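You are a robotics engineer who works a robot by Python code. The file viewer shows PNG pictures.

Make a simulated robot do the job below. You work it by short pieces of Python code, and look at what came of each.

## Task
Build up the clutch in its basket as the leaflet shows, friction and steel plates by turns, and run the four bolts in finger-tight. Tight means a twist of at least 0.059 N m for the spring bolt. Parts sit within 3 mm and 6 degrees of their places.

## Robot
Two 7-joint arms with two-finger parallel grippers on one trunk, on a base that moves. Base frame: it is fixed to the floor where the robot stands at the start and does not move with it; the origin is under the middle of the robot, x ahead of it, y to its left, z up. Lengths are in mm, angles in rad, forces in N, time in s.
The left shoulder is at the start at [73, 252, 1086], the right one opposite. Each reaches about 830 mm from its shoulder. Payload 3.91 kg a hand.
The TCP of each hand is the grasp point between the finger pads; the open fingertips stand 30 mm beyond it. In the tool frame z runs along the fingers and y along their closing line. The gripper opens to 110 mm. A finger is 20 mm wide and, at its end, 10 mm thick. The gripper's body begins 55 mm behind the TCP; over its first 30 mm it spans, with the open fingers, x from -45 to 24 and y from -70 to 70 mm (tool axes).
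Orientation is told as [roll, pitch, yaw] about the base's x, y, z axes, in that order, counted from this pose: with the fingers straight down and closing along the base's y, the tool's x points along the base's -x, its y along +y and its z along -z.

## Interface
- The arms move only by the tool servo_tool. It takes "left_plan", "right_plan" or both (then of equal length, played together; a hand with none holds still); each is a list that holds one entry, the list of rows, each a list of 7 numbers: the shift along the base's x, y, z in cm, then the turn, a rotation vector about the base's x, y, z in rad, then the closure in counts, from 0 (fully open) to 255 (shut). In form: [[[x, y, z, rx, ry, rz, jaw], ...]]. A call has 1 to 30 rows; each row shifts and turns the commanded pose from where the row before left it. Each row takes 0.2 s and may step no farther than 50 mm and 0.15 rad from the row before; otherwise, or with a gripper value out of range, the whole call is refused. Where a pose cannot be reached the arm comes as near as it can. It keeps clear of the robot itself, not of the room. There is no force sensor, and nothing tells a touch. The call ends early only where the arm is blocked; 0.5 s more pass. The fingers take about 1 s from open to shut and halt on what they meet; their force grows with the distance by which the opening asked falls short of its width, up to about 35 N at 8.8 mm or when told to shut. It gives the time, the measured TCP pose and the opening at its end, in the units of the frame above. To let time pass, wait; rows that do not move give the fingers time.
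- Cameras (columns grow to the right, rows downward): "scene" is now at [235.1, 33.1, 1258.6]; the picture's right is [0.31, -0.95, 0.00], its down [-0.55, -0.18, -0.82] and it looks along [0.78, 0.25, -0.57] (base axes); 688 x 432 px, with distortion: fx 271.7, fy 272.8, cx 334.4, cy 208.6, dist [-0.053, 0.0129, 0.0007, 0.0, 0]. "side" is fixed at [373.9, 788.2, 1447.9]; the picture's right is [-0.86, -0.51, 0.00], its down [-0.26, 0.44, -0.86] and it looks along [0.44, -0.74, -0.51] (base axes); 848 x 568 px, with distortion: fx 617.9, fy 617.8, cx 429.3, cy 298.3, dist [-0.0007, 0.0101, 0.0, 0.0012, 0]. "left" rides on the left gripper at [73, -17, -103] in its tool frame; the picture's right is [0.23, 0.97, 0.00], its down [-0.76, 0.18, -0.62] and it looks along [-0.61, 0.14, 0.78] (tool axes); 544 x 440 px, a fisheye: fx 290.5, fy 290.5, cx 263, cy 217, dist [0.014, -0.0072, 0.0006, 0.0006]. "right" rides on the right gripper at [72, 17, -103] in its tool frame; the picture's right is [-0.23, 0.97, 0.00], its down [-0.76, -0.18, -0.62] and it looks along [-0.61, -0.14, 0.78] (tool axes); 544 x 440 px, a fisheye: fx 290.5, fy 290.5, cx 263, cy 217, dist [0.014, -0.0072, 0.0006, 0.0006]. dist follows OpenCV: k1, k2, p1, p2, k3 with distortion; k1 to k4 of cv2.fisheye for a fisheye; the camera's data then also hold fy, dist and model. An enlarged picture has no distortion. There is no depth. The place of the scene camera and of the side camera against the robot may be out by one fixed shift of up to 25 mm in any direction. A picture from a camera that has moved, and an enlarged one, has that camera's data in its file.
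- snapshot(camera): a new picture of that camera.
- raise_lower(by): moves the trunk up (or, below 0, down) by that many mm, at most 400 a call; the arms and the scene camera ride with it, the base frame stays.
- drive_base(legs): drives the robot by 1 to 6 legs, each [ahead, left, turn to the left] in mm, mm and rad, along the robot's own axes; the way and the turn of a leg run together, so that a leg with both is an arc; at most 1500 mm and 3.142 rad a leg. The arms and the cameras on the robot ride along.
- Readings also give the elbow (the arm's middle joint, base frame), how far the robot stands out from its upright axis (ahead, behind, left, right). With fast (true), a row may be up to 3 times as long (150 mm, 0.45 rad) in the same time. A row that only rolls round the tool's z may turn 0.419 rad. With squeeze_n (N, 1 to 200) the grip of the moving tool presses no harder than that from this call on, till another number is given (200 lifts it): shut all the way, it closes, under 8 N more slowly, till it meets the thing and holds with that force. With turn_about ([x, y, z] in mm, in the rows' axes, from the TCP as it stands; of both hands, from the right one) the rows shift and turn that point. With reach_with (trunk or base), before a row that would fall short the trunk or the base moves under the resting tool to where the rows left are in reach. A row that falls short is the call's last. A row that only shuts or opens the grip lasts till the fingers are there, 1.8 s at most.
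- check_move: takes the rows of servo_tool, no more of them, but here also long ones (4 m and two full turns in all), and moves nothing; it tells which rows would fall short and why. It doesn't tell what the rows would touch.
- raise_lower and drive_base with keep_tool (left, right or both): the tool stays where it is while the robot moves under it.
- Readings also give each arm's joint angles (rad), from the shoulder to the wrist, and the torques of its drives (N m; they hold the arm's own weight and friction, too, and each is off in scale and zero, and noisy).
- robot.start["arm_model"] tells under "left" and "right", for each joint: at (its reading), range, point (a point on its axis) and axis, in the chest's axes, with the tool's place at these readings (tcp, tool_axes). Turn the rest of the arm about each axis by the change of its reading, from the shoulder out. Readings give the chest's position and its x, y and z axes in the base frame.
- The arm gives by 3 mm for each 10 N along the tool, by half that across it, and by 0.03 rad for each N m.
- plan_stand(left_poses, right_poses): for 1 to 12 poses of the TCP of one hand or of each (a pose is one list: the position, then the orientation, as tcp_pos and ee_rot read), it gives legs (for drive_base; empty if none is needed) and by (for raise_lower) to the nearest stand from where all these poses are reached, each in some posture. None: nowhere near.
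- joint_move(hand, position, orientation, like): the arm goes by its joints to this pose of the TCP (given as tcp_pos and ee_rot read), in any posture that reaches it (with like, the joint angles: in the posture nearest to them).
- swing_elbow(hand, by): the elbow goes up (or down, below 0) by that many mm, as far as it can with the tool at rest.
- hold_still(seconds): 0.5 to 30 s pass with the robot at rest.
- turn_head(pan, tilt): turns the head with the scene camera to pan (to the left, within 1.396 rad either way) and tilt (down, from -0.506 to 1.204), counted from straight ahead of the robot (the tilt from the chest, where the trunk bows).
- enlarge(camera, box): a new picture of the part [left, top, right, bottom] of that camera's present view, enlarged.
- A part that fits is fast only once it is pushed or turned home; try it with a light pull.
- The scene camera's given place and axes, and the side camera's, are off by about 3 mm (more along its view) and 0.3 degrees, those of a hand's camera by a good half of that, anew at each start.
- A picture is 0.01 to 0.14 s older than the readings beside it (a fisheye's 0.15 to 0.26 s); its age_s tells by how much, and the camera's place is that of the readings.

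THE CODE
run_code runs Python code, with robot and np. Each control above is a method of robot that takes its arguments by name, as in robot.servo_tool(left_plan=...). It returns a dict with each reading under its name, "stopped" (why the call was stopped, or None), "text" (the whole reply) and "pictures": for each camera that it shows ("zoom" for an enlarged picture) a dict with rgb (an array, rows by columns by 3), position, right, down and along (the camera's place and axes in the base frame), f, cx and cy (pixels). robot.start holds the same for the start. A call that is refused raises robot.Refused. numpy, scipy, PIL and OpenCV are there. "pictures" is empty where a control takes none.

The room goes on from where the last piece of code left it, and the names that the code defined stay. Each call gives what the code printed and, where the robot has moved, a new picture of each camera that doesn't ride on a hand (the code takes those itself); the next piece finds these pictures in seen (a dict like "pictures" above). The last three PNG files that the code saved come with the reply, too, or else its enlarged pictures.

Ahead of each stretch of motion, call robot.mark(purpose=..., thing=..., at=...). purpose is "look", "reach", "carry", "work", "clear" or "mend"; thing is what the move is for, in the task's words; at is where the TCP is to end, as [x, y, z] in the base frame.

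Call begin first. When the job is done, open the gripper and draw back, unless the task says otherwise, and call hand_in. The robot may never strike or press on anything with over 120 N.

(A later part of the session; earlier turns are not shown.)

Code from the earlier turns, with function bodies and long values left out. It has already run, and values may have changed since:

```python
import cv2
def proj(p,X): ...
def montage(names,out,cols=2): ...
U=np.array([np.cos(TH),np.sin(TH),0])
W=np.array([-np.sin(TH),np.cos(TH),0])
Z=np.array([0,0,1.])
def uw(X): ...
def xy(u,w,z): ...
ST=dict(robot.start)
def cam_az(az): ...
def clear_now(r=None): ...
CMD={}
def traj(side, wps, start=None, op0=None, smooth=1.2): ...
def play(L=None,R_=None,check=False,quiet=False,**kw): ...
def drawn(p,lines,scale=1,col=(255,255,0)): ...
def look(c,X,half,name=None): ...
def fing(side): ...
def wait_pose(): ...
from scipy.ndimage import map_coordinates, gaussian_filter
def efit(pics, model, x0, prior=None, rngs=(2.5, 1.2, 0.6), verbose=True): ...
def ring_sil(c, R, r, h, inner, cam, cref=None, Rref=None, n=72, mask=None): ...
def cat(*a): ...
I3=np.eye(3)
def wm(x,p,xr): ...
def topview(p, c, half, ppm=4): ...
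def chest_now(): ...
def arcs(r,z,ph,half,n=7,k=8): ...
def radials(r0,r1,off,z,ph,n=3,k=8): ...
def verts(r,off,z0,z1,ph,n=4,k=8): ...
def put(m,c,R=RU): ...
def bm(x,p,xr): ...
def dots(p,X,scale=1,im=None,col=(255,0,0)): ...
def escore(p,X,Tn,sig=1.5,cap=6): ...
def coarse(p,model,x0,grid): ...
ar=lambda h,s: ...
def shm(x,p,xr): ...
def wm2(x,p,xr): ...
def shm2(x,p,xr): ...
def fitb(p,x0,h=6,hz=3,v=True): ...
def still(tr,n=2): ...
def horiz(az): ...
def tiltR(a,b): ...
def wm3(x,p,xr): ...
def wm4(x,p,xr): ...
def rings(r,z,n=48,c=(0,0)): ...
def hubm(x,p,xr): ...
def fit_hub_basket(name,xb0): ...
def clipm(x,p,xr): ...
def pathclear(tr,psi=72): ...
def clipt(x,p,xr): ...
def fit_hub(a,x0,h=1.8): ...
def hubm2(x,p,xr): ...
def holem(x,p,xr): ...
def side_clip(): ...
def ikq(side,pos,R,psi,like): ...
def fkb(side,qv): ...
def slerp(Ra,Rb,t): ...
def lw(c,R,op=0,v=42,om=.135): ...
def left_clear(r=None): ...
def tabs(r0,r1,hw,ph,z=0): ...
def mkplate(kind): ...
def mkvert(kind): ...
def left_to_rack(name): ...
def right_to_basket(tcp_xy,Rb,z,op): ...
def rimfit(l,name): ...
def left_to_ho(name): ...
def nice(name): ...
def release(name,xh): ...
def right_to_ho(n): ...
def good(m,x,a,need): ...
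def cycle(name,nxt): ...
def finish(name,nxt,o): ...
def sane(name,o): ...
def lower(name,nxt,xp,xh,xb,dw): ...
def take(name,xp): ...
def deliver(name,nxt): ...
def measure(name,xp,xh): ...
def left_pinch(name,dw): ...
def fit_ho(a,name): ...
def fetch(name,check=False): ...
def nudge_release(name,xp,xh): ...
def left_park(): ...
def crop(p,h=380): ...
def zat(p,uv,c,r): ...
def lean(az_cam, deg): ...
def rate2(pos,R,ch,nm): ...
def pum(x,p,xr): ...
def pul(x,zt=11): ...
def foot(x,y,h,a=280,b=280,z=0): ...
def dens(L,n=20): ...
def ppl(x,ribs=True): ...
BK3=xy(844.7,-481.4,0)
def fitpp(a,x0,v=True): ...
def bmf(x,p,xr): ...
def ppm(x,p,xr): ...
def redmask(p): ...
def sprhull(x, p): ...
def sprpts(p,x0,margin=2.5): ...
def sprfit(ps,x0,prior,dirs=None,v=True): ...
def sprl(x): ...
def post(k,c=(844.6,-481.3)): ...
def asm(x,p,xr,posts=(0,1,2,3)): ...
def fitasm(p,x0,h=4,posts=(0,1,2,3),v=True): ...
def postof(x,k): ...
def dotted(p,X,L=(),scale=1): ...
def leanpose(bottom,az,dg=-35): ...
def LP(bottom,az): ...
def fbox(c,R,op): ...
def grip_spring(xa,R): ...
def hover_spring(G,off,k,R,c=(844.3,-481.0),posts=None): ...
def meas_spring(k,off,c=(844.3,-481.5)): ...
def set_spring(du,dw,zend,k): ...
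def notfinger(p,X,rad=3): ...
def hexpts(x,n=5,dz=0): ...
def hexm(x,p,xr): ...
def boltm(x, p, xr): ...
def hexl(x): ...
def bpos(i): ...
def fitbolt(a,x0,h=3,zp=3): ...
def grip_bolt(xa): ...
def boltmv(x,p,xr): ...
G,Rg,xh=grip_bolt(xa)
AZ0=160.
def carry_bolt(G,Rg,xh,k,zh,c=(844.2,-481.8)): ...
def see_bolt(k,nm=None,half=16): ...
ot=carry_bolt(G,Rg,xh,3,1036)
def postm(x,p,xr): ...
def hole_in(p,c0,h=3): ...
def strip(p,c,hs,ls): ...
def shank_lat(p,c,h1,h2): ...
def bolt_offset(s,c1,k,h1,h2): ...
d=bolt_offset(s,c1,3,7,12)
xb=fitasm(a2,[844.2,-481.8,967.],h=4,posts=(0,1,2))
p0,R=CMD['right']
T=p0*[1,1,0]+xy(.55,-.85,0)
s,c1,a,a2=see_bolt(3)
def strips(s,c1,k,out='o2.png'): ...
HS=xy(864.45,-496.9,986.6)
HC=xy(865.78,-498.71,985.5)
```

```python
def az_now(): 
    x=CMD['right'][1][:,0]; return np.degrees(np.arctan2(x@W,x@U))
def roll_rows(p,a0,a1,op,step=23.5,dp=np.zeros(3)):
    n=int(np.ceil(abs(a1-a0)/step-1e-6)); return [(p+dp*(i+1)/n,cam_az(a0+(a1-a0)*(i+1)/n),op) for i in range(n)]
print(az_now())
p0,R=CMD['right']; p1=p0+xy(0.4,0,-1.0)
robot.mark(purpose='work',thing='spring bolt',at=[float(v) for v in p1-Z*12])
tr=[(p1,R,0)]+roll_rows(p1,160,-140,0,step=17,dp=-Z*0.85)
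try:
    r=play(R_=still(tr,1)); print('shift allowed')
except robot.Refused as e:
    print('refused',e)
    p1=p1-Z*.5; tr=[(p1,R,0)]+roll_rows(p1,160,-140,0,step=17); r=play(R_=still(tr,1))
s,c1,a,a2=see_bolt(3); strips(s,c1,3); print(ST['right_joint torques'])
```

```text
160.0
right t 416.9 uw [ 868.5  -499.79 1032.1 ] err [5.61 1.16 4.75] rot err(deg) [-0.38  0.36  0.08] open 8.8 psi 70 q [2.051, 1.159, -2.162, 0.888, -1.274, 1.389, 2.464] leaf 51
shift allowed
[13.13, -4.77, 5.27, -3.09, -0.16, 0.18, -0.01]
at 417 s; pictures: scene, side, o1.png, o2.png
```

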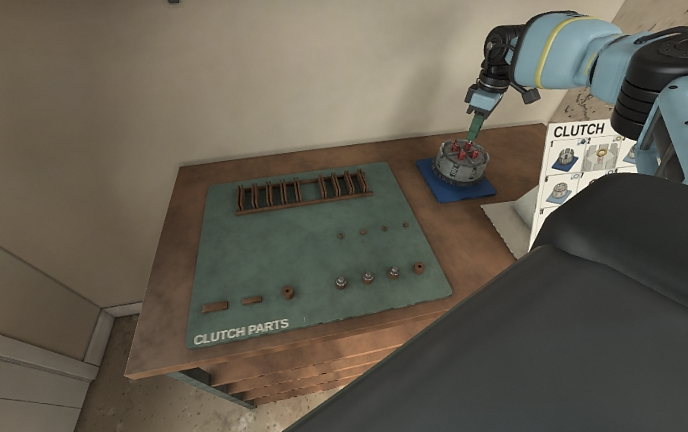

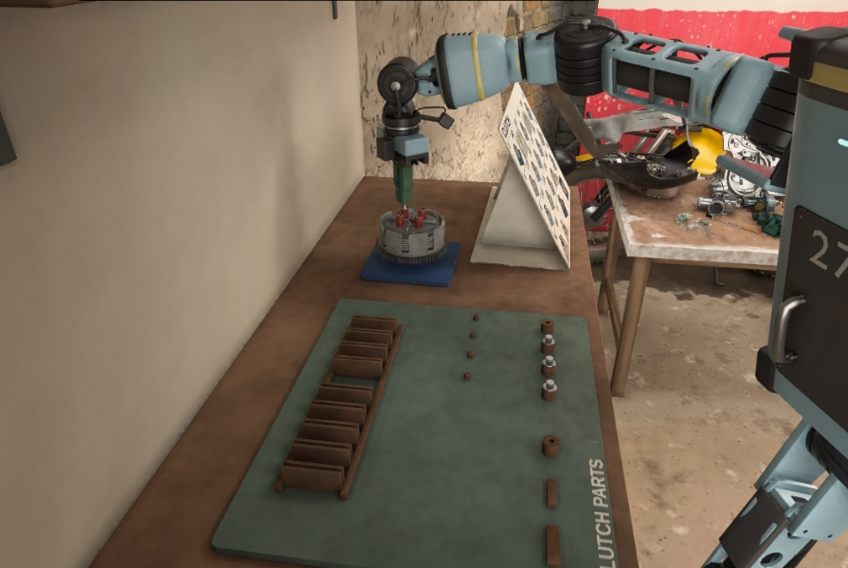

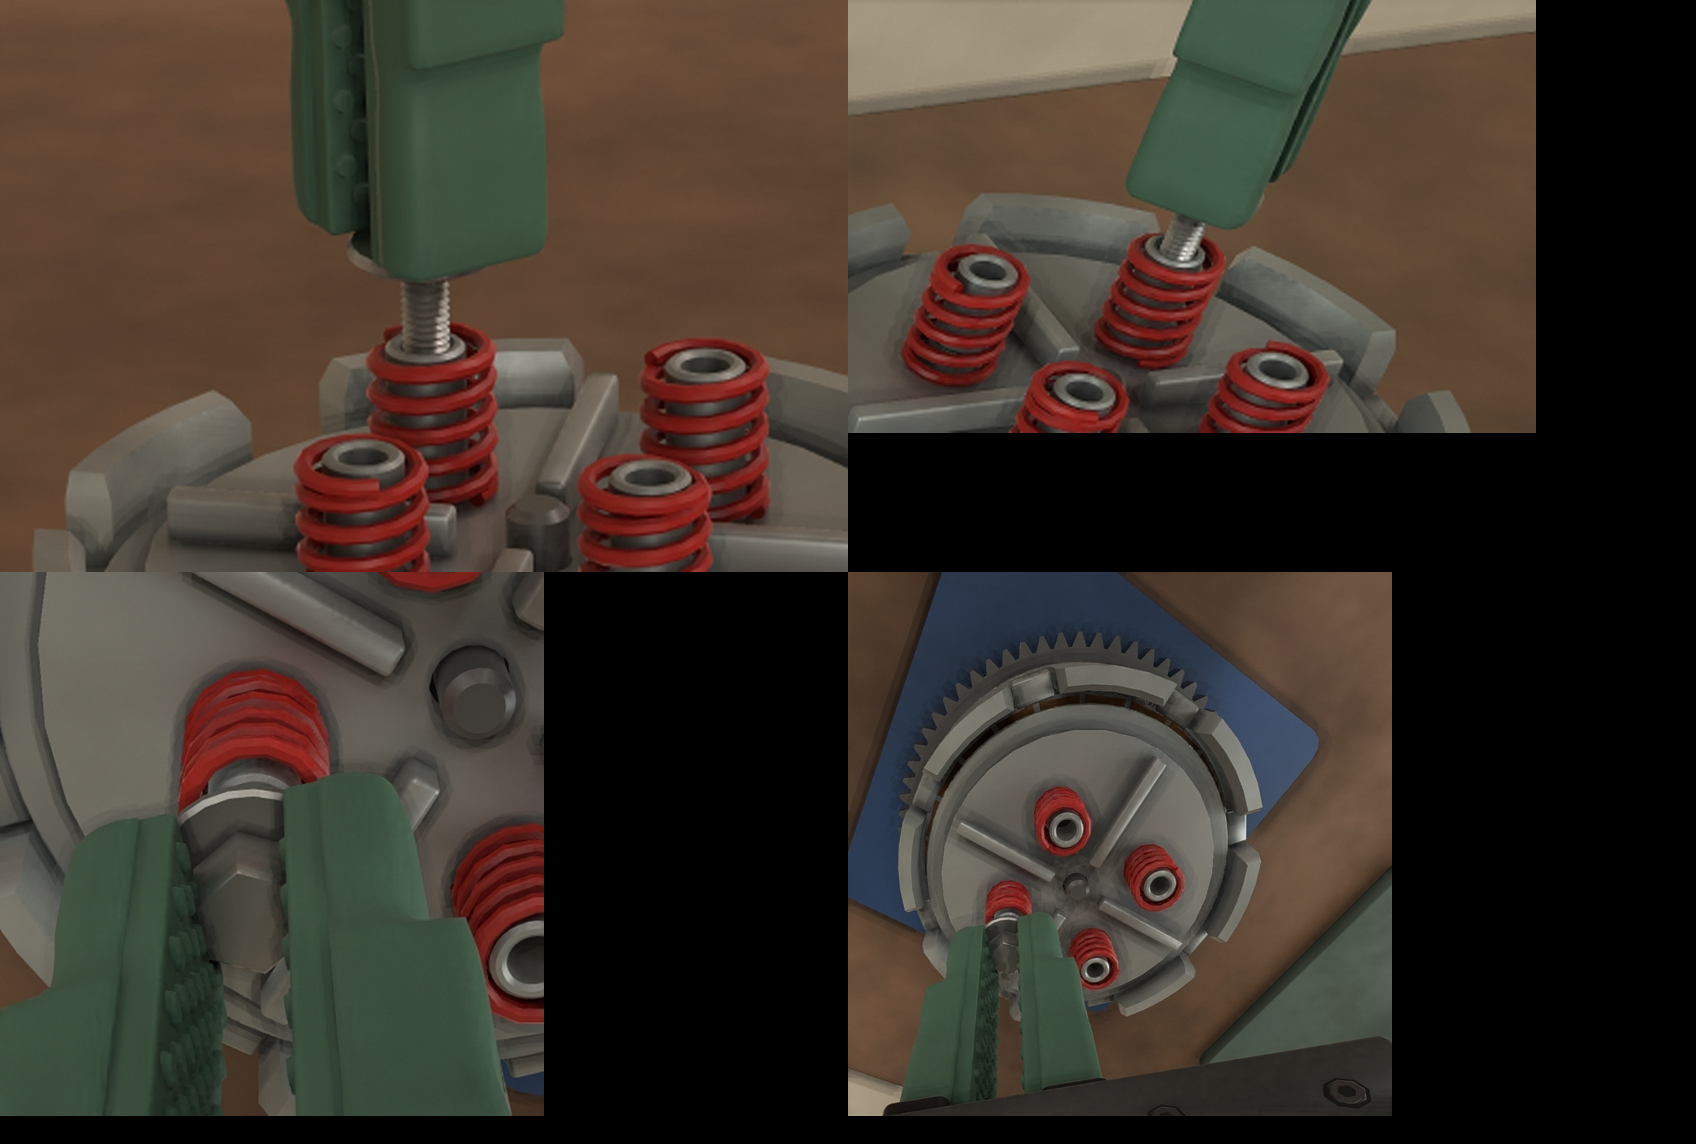

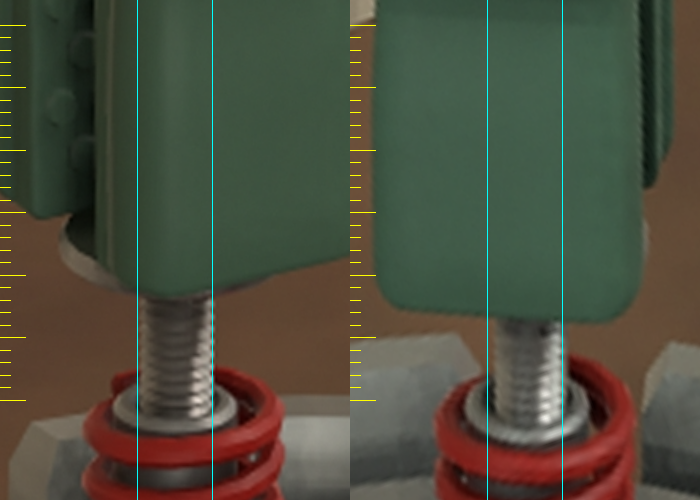

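```python
s0=s
p0,R=CMD['right']
r=play(R_=still([(p0+Z*2.3,R,0),(p0+Z*4.5,R,0)],2)); print(ST['right_joint torques'])
s=look('side',post(3,(847.2,-479))+Z*994,16)
def vshift(p,q,c,h1,h2,l1,l2):
    hs=np.arange(h2+5,h1-5,-.05); ls=np.arange(l1,l2,.1); A=strip(p,c,hs,ls)[0].astype(np.float32); B=strip(q,c,hs,ls)[0].astype(np.float32)
    m=cv2.matchTemplate(B,A[100:-100,10:-10],cv2.TM_CCOEFF_NORMED); i,j=np.unravel_index(m.argmax(),m.shape); return round(-(i-100)*.05,2),round((j-10)*.1,2),round(float(m.max()),3)
print('flange',vshift(s0,s,HS,8,15,-12,-5),'finger',vshift(s0,s,HS,8,30,-12,16))
montage([s0['rgb'][100:450,250:600],s['rgb'][100:450,250:600]],'o1.png')
```

```text
right t 417.7 uw [ 866.34 -499.77 1035.  ] err [3.45 1.18 3.15] rot err(deg) [-0.38  0.36  0.13] open 8.8 psi 70 q [2.061, 1.159, -2.159, 0.89, -1.281, 1.4, 2.463] leaf 54
[13.43, -4.82, 5.22, -2.36, -0.05, 0.13, 0.03]
flange (np.float64(4.7), np.float64(0.0), 0.991) finger (np.float64(4.7), np.float64(0.0), 0.993)
at 418 s; pictures: scene, side, o1.png
```

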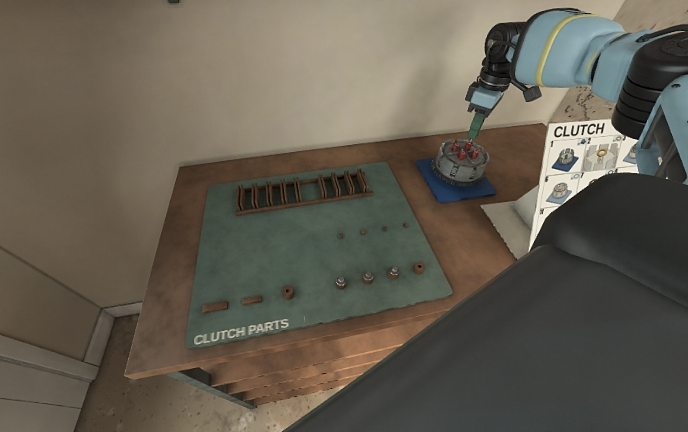

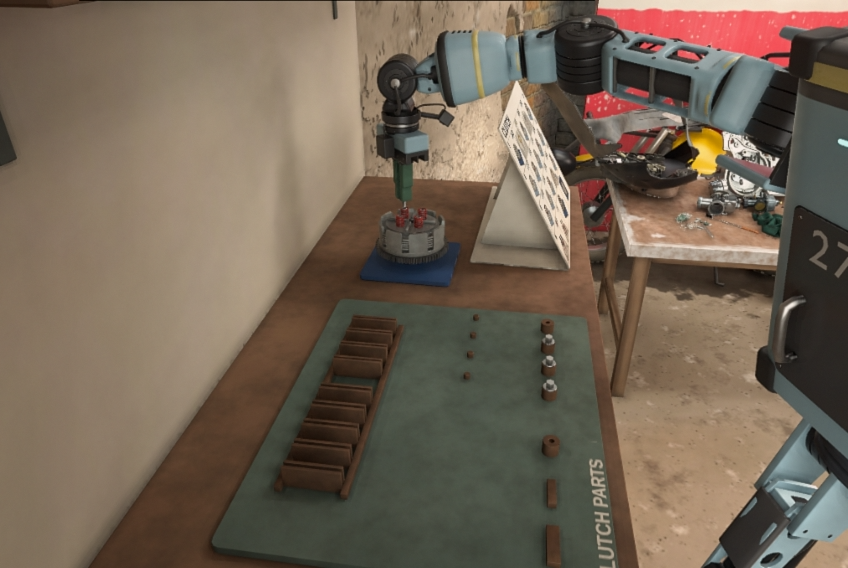

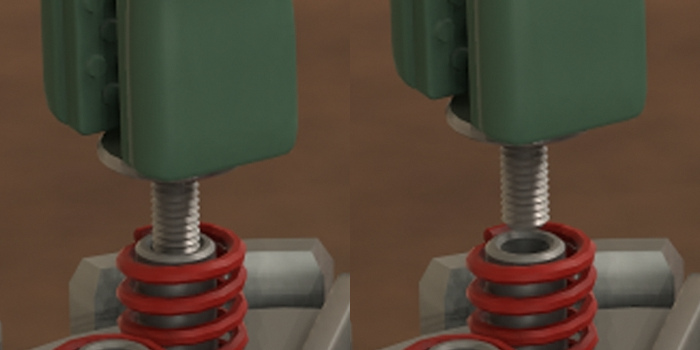

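```python
p0,R=CMD['right']
robot.mark(purpose='mend',thing='spring bolt',at=[float(v) for v in p0])
r=play(R_=still(roll_rows(p0,-140,160,0),2))
s,c1,a,a2=see_bolt(3)
d=bolt_offset(s,c1,3,4.5,8.5); print('tip offset',uw(d))
```

```text
right t 420.8 uw [ 868.5  -498.71 1033.3 ] err [5.61 2.24 1.45] rot err(deg) [0.26 0.21 0.14] open 8.8 psi 79 q [1.895, 1.18, -1.887, 0.874, -1.401, 1.456, -2.768] leaf 43
  hole [ 864.52 -496.96  986.6 ] lat -0.05 width 5.90 dir [-0.98 -0.19]
  hole [ 865.31 -499.02  985.5 ] lat -0.50 width 5.80 dir [-0.67 -0.74]
tip offset [-0.1   0.76  0.  ]
at 421 s; pictures: scene, side, o1.png, o2.png
```

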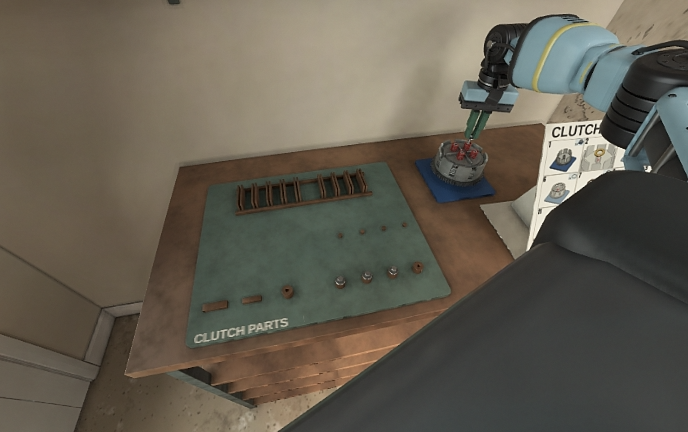

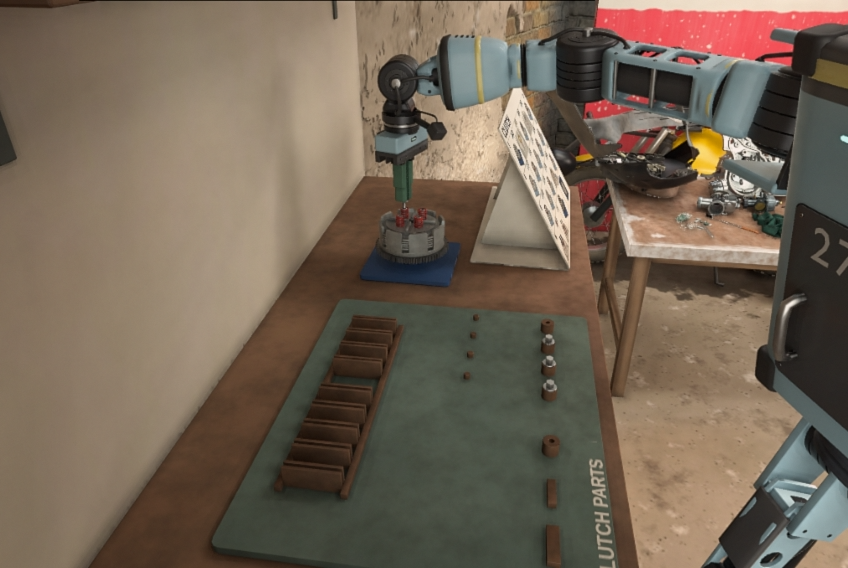

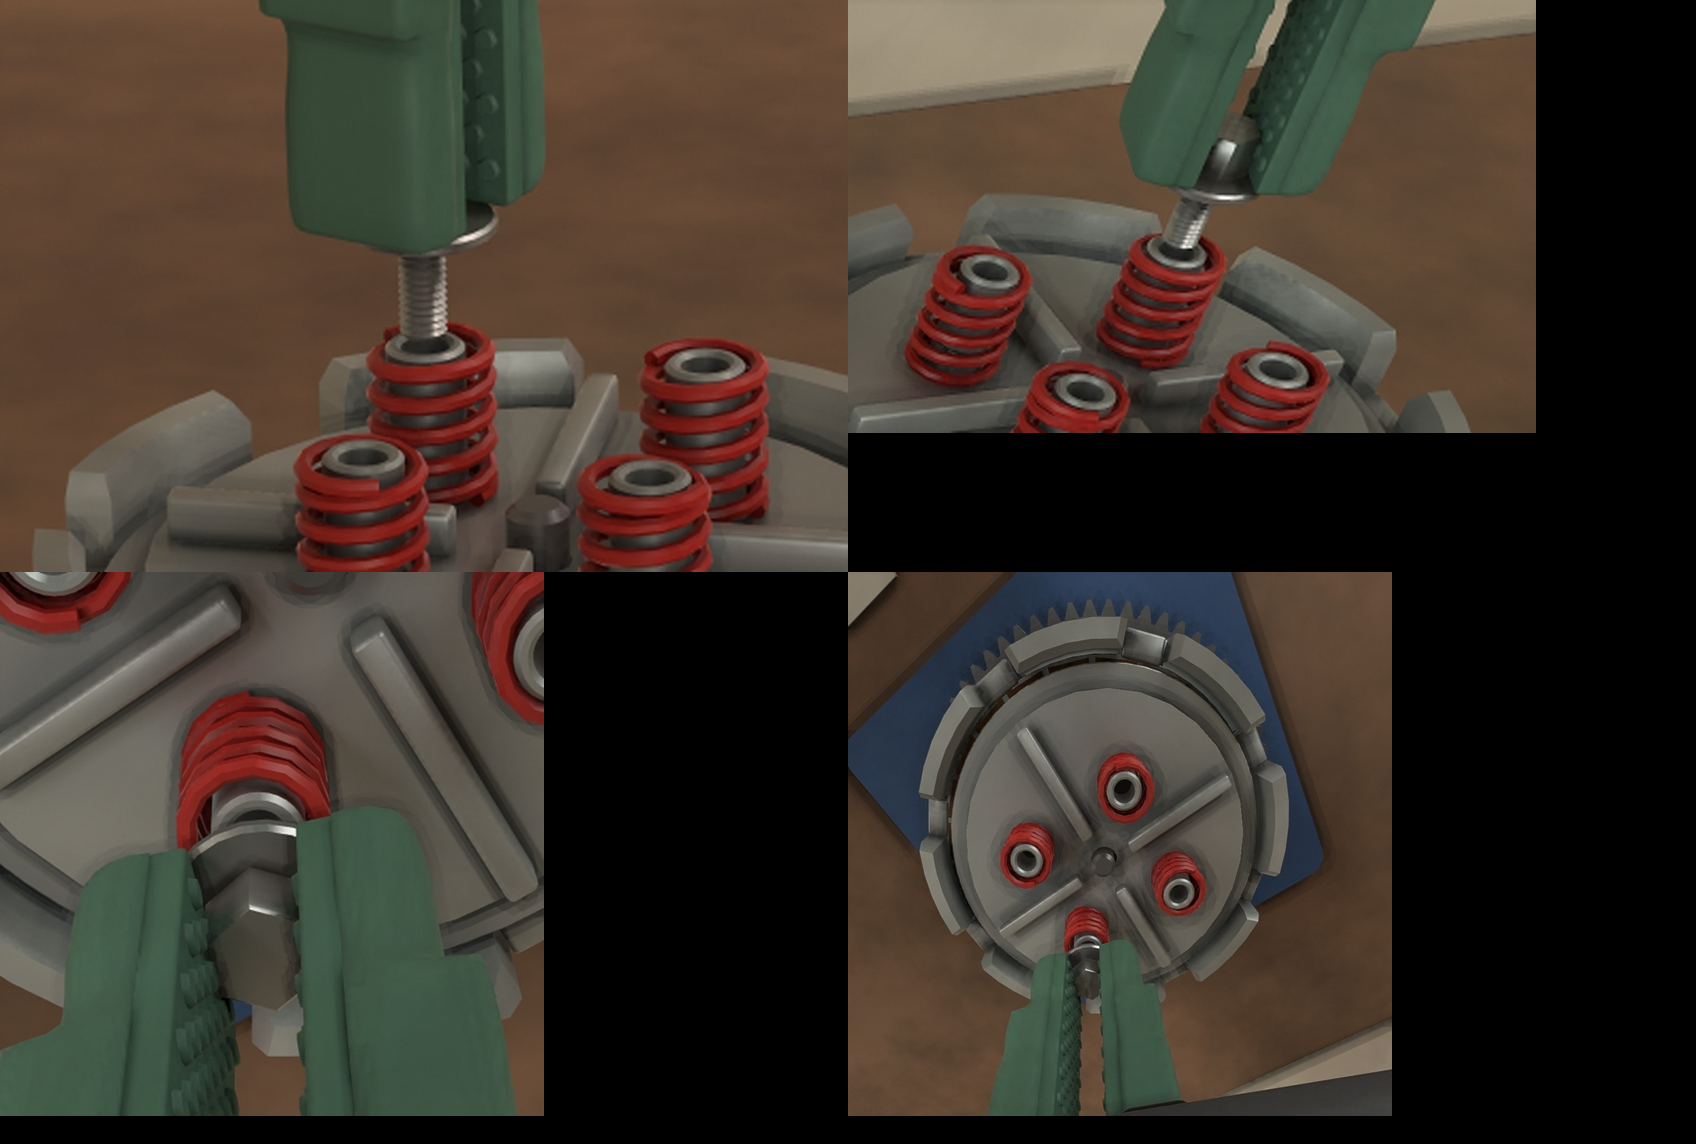

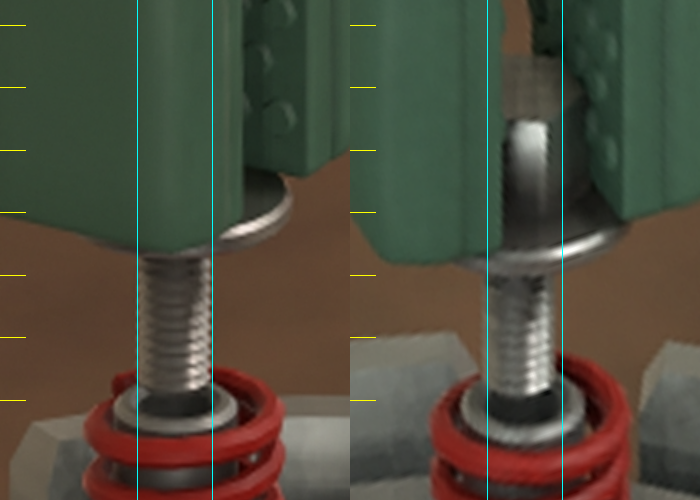

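```python
sA=s; zA=CMD['right'][0][2]; HS=xy(864.52,-496.96,986.6)
p0,R=CMD['right']; p1=p0+xy(0.1,-0.65,-1.0)
robot.mark(purpose='work',thing='spring bolt',at=[float(v) for v in p1-Z*14])
r=play(R_=still([(p1,R,0),(p1-Z*2.5,R,0),(p1-Z*5.2,R,0),(p1-Z*8,R,0)],2)); print(ST['right_joint torques'])
def vshift(p,q,c,h1,h2,l1,l2,up=5,dn=16):
    hs=np.arange(h2+up,h1-dn,-.05); ls=np.arange(l1,l2,.1); A=strip(p,c,hs,ls)[0].astype(np.float32); B=strip(q,c,hs,ls)[0].astype(np.float32)
    m=cv2.matchTemplate(B,A[up*20:-dn*20,15:-15],cv2.TM_CCOEFF_NORMED); i,j=np.unravel_index(m.argmax(),m.shape); return float(round(-(i-up*20)*.05,2)),float(round((j-15)*.1,2)),round(float(m.max()),3)
s,c1,a,a2=see_bolt(3); strips(s,c1,3)
print('commanded',CMD['right'][0][2]-zA,'finger',vshift(sA,s,HS,24,40,-12,16))
```

```text
right t 422.2 uw [ 867.54 -500.26 1024.5 ] err [4.55 1.34 1.65] rot err(deg) [0.3  0.32 0.03] open 8.8 psi 75 q [1.908, 1.171, -1.957, 0.864, -1.356, 1.421, -2.777] leaf 39
[13.85, -2.08, 5.65, -3.12, -0.39, 0.06, 0.01]
commanded -9.0 finger (-8.8, 0.1, 0.99)
at 422 s; pictures: scene, side, o1.png, o2.png
```

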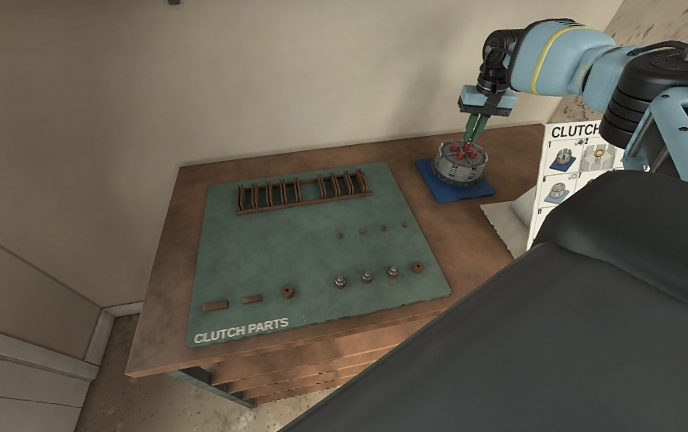

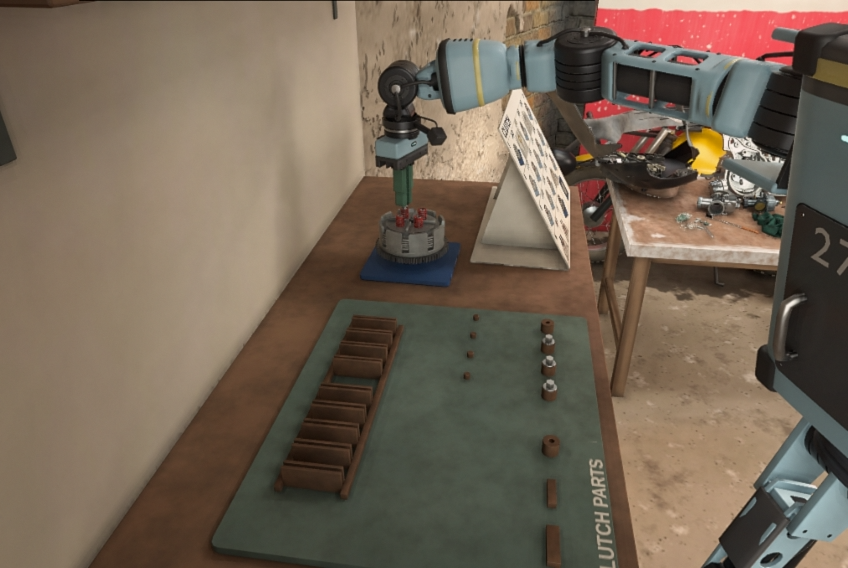

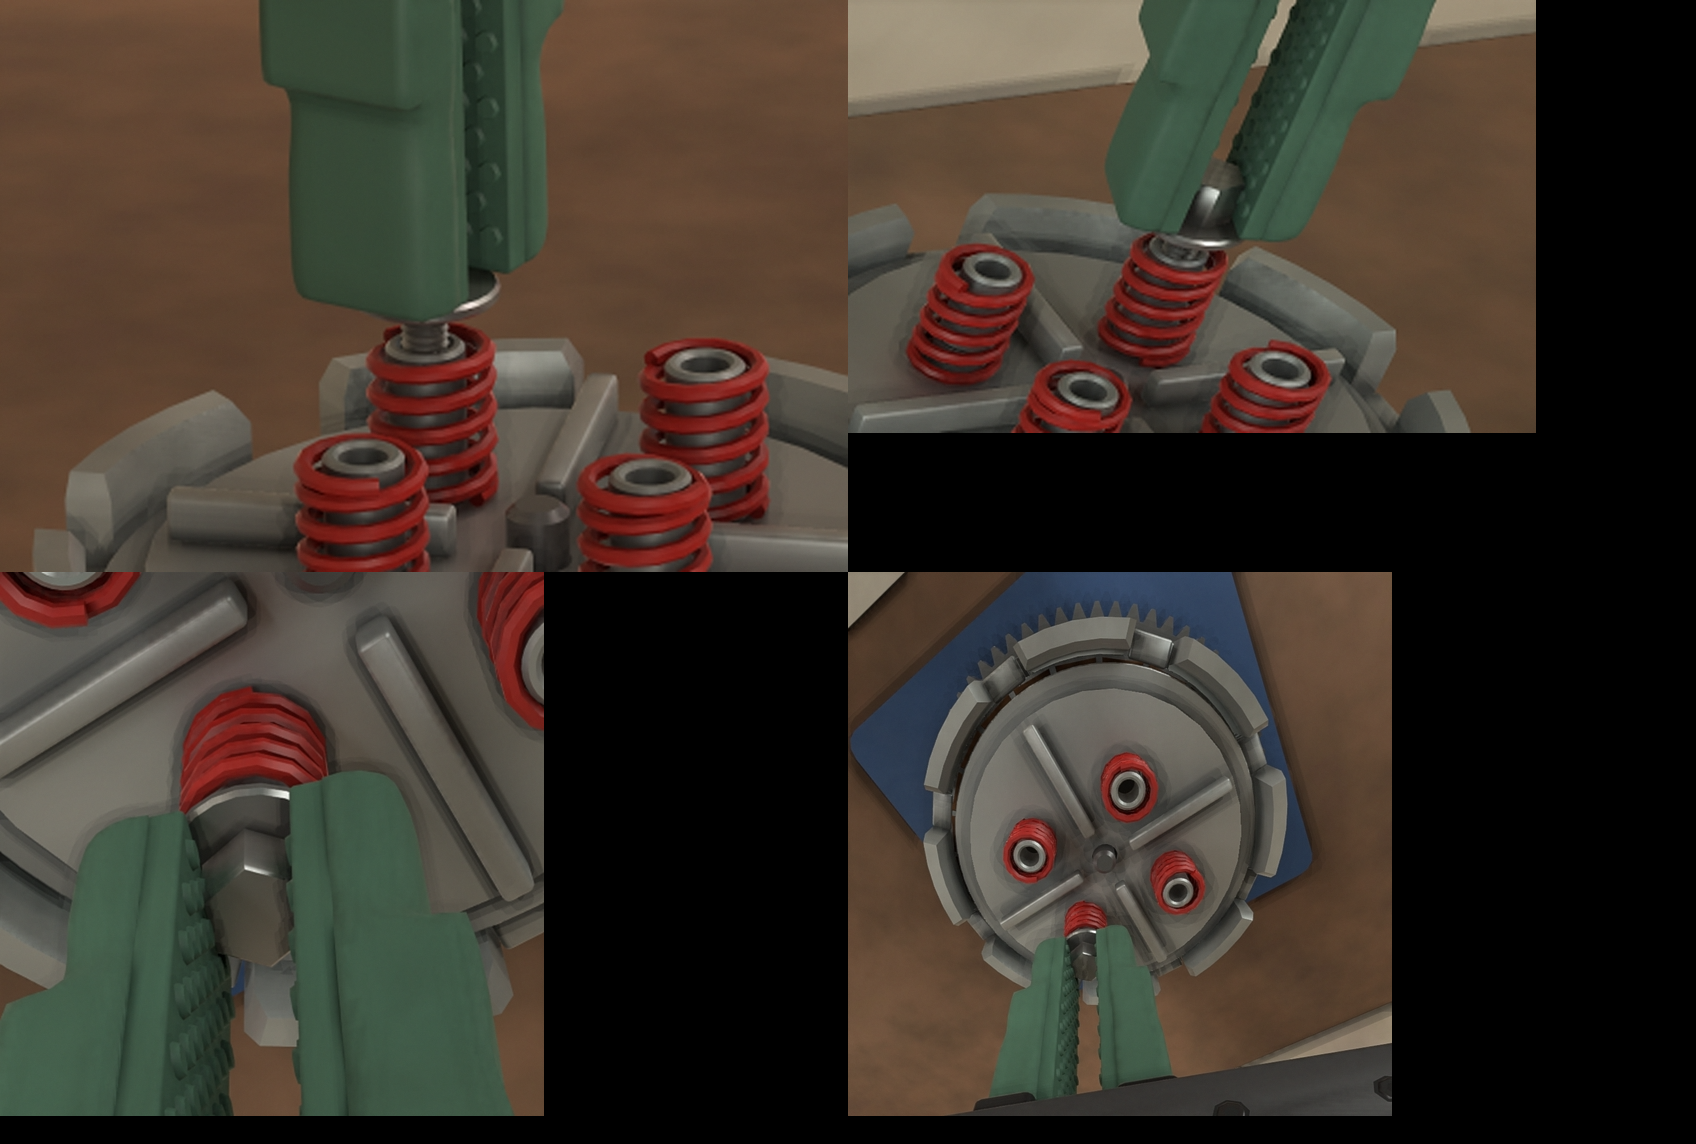

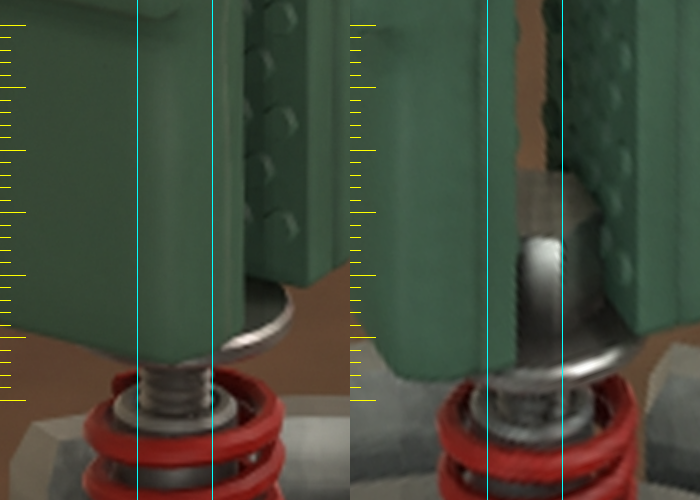

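```python
p0,R=CMD['right']
r=play(R_=still([(p0-Z*2,R,0),(p0-Z*4,R,0),(p0-Z*6,R,0)],2)); print(ST['right_joint torques'])
s,c1,a,a2=see_bolt(3); strips(s,c1,3)
print('commanded',CMD['right'][0][2]-zA,'finger',vshift(sA,s,HS,24,40,-12,16),'flange',vshift(sA,s,HS,13,19,4,12))
montage([s['rgb'][100:450,250:600],a['rgb'][100:450,100:450]],'o1.png')
```

```text
right t 423.2 uw [ 867.78 -500.47 1024.2 ] err [4.79 1.13 7.35] rot err(deg) [ 0.41  0.28 -0.09] open 8.8 psi 75 q [1.899, 1.166, -1.953, 0.85, -1.351, 1.419, -2.784] leaf 40
[10.66, -0.8, 3.44, -1.95, -0.34, -0.18, 0.06]
commanded -15.0 finger (-9.7, 0.0, 0.988) flange (-9.65, 0.1, 0.989)
at 423 s; pictures: scene, side, o2.png, o1.png
```

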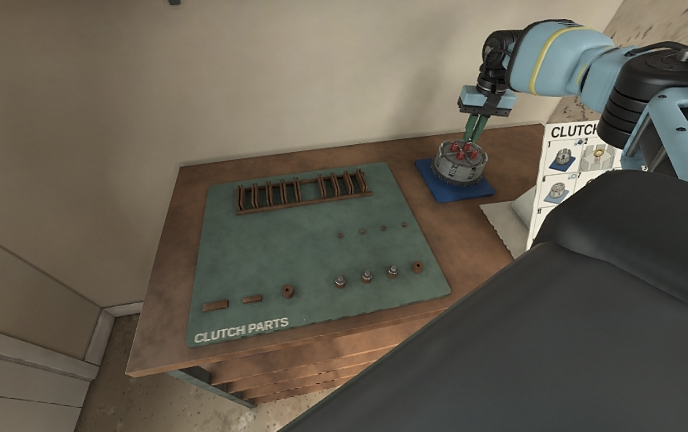

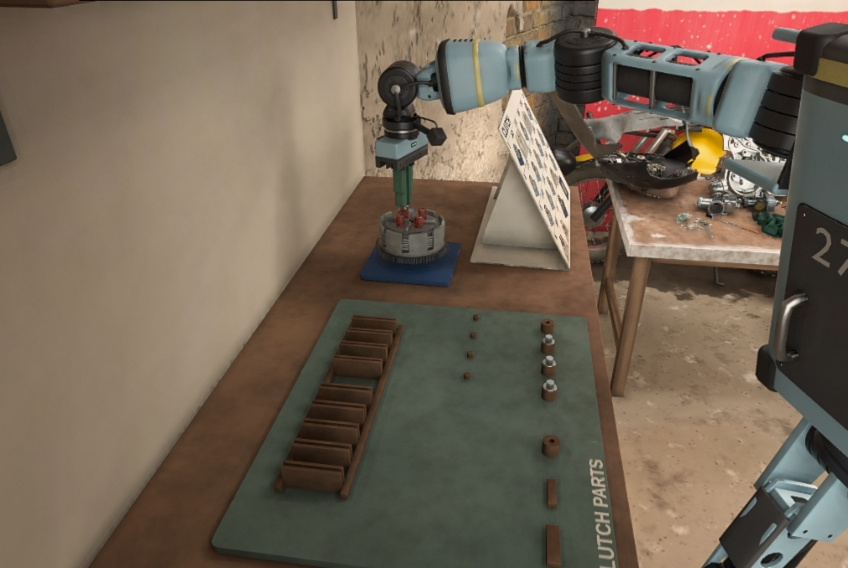

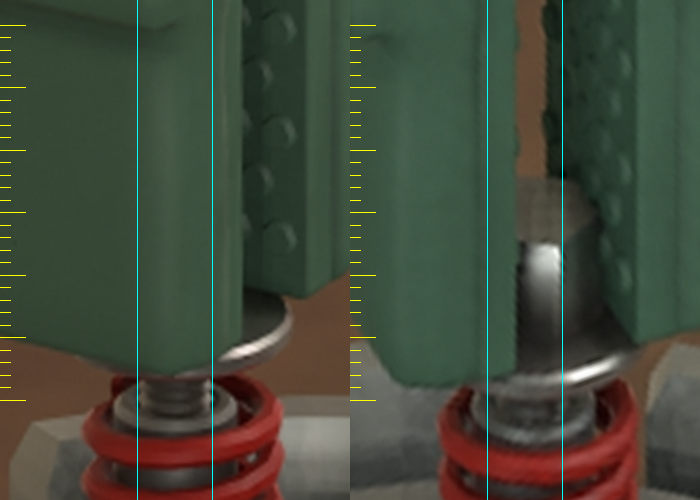

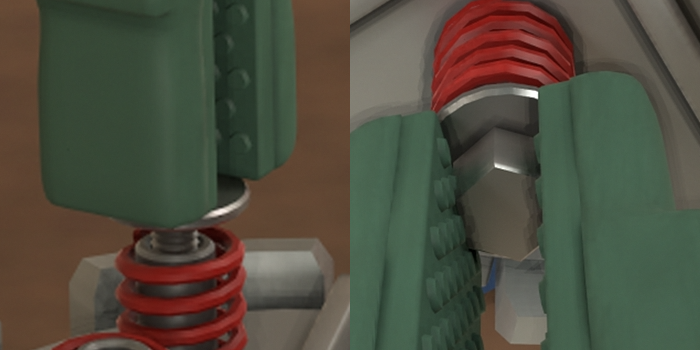

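```python
def ease_rows(p,a0,a1,op,dp=np.zeros(3),step=23.8,hold=1):
    tot=abs(a1-a0); n=int(np.ceil(tot/step+1.0-1e-6)); w=np.ones(n); w[0]=.6; w[-1]=.4; f=np.cumsum(w)/w.sum()
    rows=[(p+dp*t,cam_az(a0+(a1-a0)*t),op) for t in f]; return rows+[rows[-1]]*hold
AZ1=AZ0-300; OP=16.5
p0,R=CMD['right']; Pn=p0*[1,1,0]+Z*(zA-9.7)   # unloaded place at az 160
tr=[(Pn-Z*2.3,R,0)]+ease_rows(Pn-Z*2.3,AZ0,AZ1,0,hold=0)
tr+=[(Pn-Z*1.6,cam_az(AZ1),0)]
print(len(tr))
r=play(R_=tr); sE=look('side',post(3,(847.2,-479))+Z*994,16); print('flange at end of stroke vs first try',vshift(s0,sE,HS,9,15,-12,-5), ST['right_joint torques'])
tr=[(Pn-Z*1.6,cam_az(AZ1),OP)]+ease_rows(Pn-Z*1.6,AZ1,AZ0,OP,dp=Z*0.8)
r=play(R_=tr)
s,c1,a,a2=see_bolt(3); strips(s,c1,3)
print('flange',vshift(sA,s,HS,13,19,6,12))
montage([sE['rgb'][100:450,250:600],s['rgb'][100:450,250:600],a['rgb'][100:450,100:450]],'o1.png',3)
```

```text
16
right t 426.8 uw [ 866.92 -499.68 1022.5 ] err [3.93 1.92 1.95] rot err(deg) [ 0.2   0.39 -0.1 ] open 8.8 psi 71 q [1.993, 1.161, -2.105, 0.873, -1.285, 1.384, 2.457] leaf 44
flange at end of stroke vs first try (-7.1, 0.0, 0.994) [13.25, -2.84, 5.09, -4.11, -0.62, -0.28, -0.03]
right t 430.6 uw [ 867.3  -498.76 1024.8 ] err [4.31 2.84 3.45] rot err(deg) [ 0.06  0.34 -0.14] open 16.9 psi 77 q [1.888, 1.173, -1.913, 0.867, -1.384, 1.435, -2.77] leaf 37
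flange (-10.6, 0.1, 0.867)
at 431 s; pictures: scene, side, o2.png, o1.png
```

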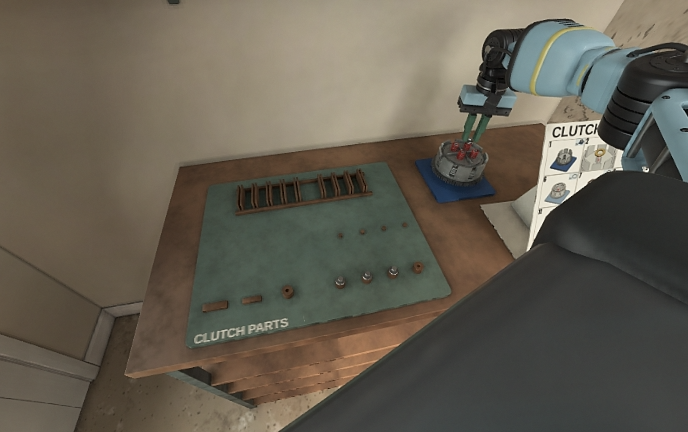

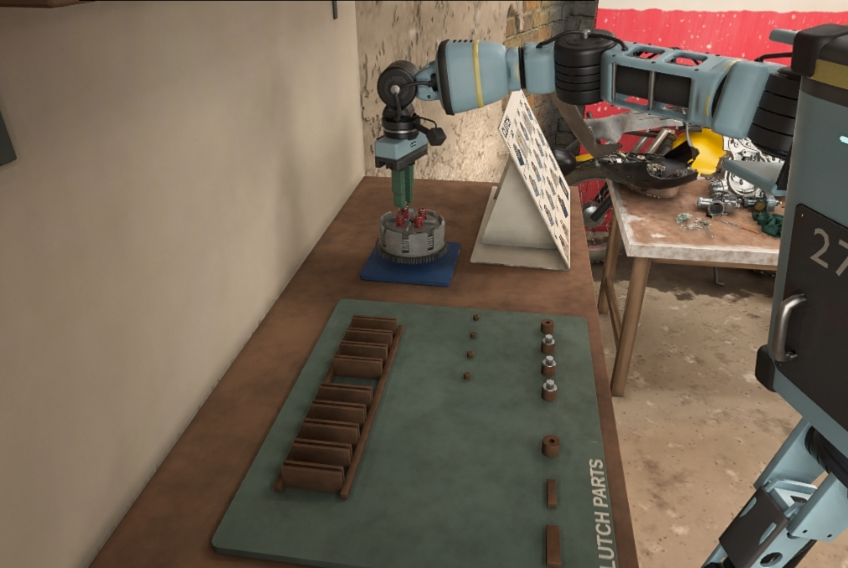

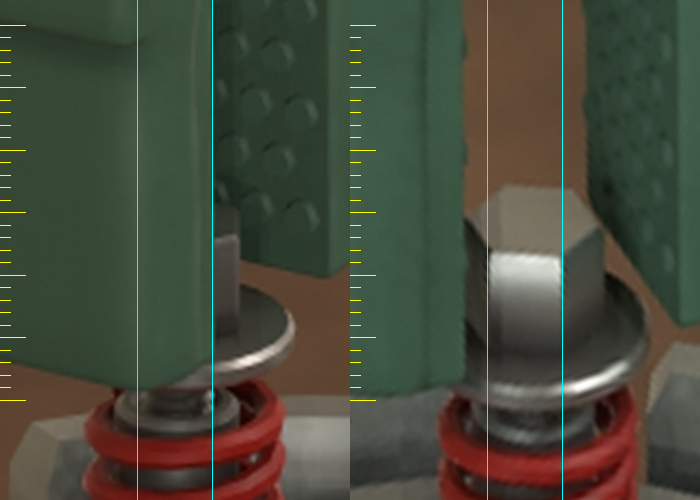

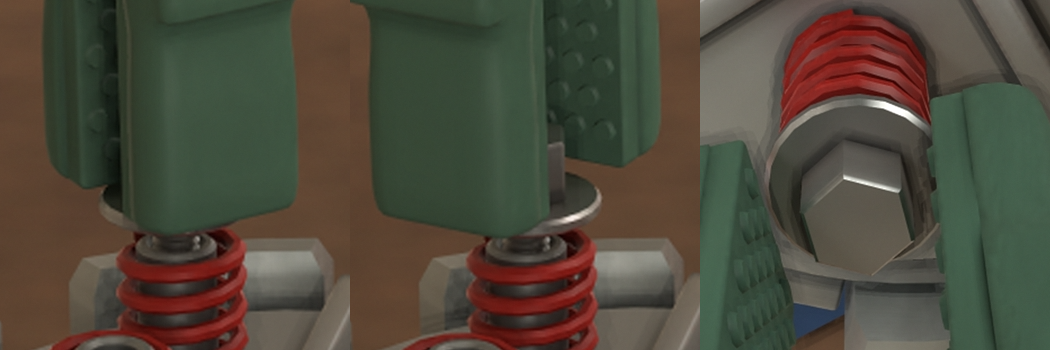

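```python
def head_now(zguess,ph0,v=True,h=2.5):
    p0,R=CMD['right']; a=look('right',p0-Z*26,17)
    x0=np.array([*uw(p0)[:2],zguess,ph0,9.35,9.44,8.55])
    x=coarse(a,boltmv,x0,{0:ar(h,.4),1:ar(h,.4),3:ar(8,8)})
    x=efit([a],boltmv,x,prior=[3,3,1.0,10,.03,.03,.05],rngs=(.9,.6,.4),verbose=v)
    return x,a
p0,R=CMD['right']
xh,a=head_now(p0[2]-23.4,AZ0-90); print(xh,'TCP',uw(p0),'offset',uw(xy(*xh[:3])-p0))
montage([drawn(a,hexl(xh)+fing('right'))],'o1.png',1)
```

```text
fit right pts 36 found 36 inl 34 med 0.02
[ 861.71 -500.77  997.82   70.97    9.36    9.36    8.56] TCP [ 862.99 -501.6  1021.35] offset [ -1.28   0.83 -23.53]
at 431 s; pictures: o1.png
```

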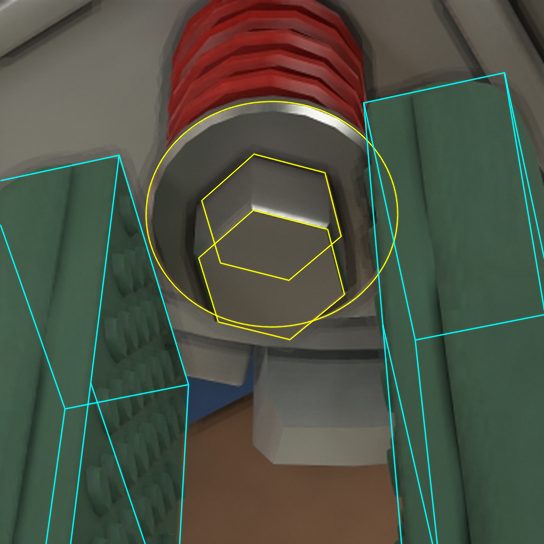

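```python
def cycle(corr=np.zeros(3),a1=None):
    p0,R=CMD['right']; p=p0+corr; a1=AZ1 if a1 is None else a1
    tr=([(p,R,OP)] if np.linalg.norm(corr)>1e-6 else [])+[(p,R,0)]+ease_rows(p,AZ0,a1,0,dp=-Z*(AZ0-a1)/360)
    r=play(R_=tr,quiet=True); return r
def back(corr=np.zeros(3),a1=None):
    p,R=CMD['right']; a1=AZ1 if a1 is None else a1
    return play(R_=[(p,R,OP)]+ease_rows(p,a1,AZ0,OP,dp=corr),quiet=True)
def gap_now(k):
    s=look('side',post(k,(847.2,-479))+Z*994,16); v=vshift(sA,s,HS,13,19,6,12); return GA+v[0],v,s
GA=15.5
corr=xy(-0.9,0.6,-0.4); ims=[]
for i in range(4):
    r=cycle(corr if i==0 else np.zeros(3)); op=ST['right_opening']; tq=ST['right_joint torques'][6]; lf=clear_now()
    if r['stopped'] or op>9.3: print('stop',op); break
    r=back(np.zeros(3) if i==0 else nxt)
    g,v,s=gap_now(3); p0=CMD['right'][0]; xh,a=head_now(p0[2]-23.8,AZ0-90,v=False); o=xy(*xh[:3])-p0
    nxt=0.6*(o+Z*23.6)*[1,1,0]
    print(i,'t',ST['clock'],'open',op,'tq7',tq,'leaf %.0f %.0f'%(lf,clear_now()),'gap %.2f'%g,v,'offset',uw(o),'phase %.1f'%(xh[3]-AZ0+90))
    ims+=[s['rgb'][100:450,250:600]]
montage(ims,'o1.png',4)
```

```text
0 t 437.9 open 8.9 tq7 0.06 leaf 41 36 gap 4.05 (-11.45, 0.2, 0.904) offset [  0.71   0.19 -22.95] phase 1.4
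1 t 445.2 open 8.7 tq7 0.03 leaf 42 37 gap 3.30 (-12.2, 0.1, 0.902) offset [  0.13   0.58 -22.63] phase 14.4
2 t 452.4 open 8.6 tq7 0.05 leaf 41 35 gap 2.65 (-12.85, 0.3, 0.879) offset [  0.55  -0.2  -23.37] phase -4.8
3 t 459.7 open 8.6 tq7 0.01 leaf 41 33 gap 1.80 (-13.7, 0.2, 0.835) offset [  0.82   0.27 -22.21] phase 6.4
at 460 s; pictures: scene, side, o1.png
```

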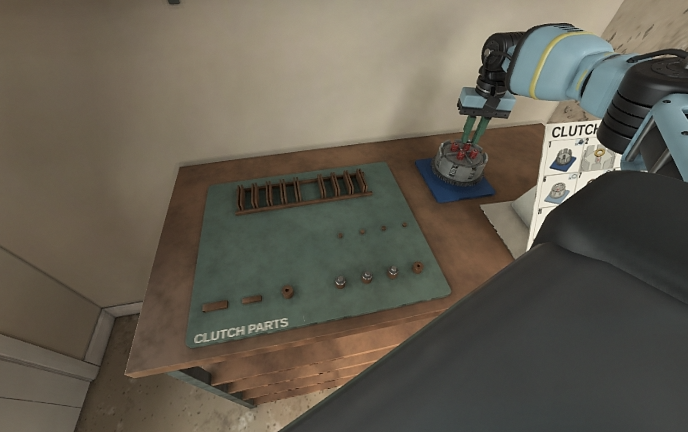

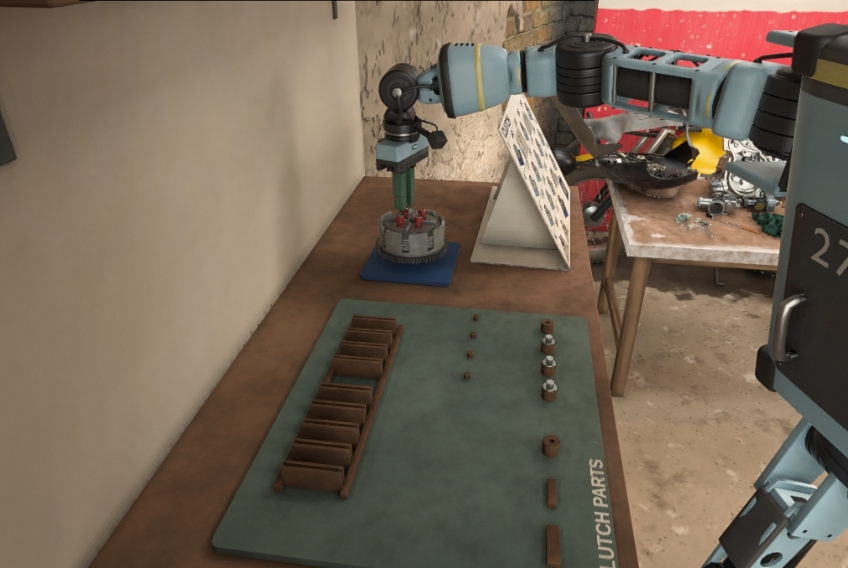

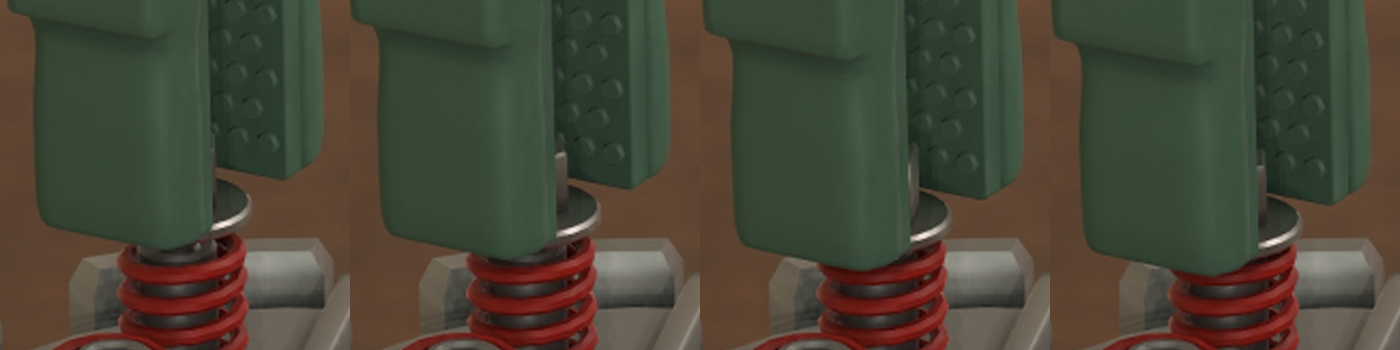

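```python
p0=CMD['right'][0]; corr=(o+Z*24.3)*[.7,.7,1]; print(uw(corr))
ims=[]
for i in range(2):
    r=cycle(corr if i==0 else np.zeros(3)); op=ST['right_opening']; tq=ST['right_joint torques'][6]
    aE=look('right',CMD['right'][0]-Z*26,17); sE=look('side',post(3,(847.2,-479))+Z*994,16); ims+=[sE['rgb'][100:450,250:600],aE['rgb'][100:450,100:450]]
    print(i,'end of stroke: open',op,'tq7',tq,r['stopped'])
    if r['stopped'] or op>9.2: break
    r=back(np.zeros(3) if i==0 else nxt)
    g,v,s=gap_now(3); p0=CMD['right'][0]; xh,a=head_now(p0[2]-24.3,AZ0-90,v=False); o=xy(*xh[:3])-p0
    nxt=0.5*(o+Z*24.3)
    print(i,'t',ST['clock'],'gap %.2f'%g,v,'offset',uw(o),'phase %.1f'%(xh[3]-AZ0+90))
    ims+=[s['rgb'][100:450,250:600],drawn(a,hexl(xh))[100:450,100:450]]
    if g<0.5: break
montage(ims,'o1.png',4)
```

```text
[0.57 0.19 2.09]
0 end of stroke: open 9.0 tq7 0.08 None
0 t 467.0 gap 1.75 (-13.75, 0.1, 0.848) offset [ -0.53   0.15 -23.45] phase 1.9
1 end of stroke: open 8.9 tq7 0.04 None
1 t 474.6 gap 1.80 (-13.7, 0.3, 0.851) offset [ -0.53  -0.51 -22.7 ] phase 0.6
at 475 s; pictures: scene, side, o1.png
```

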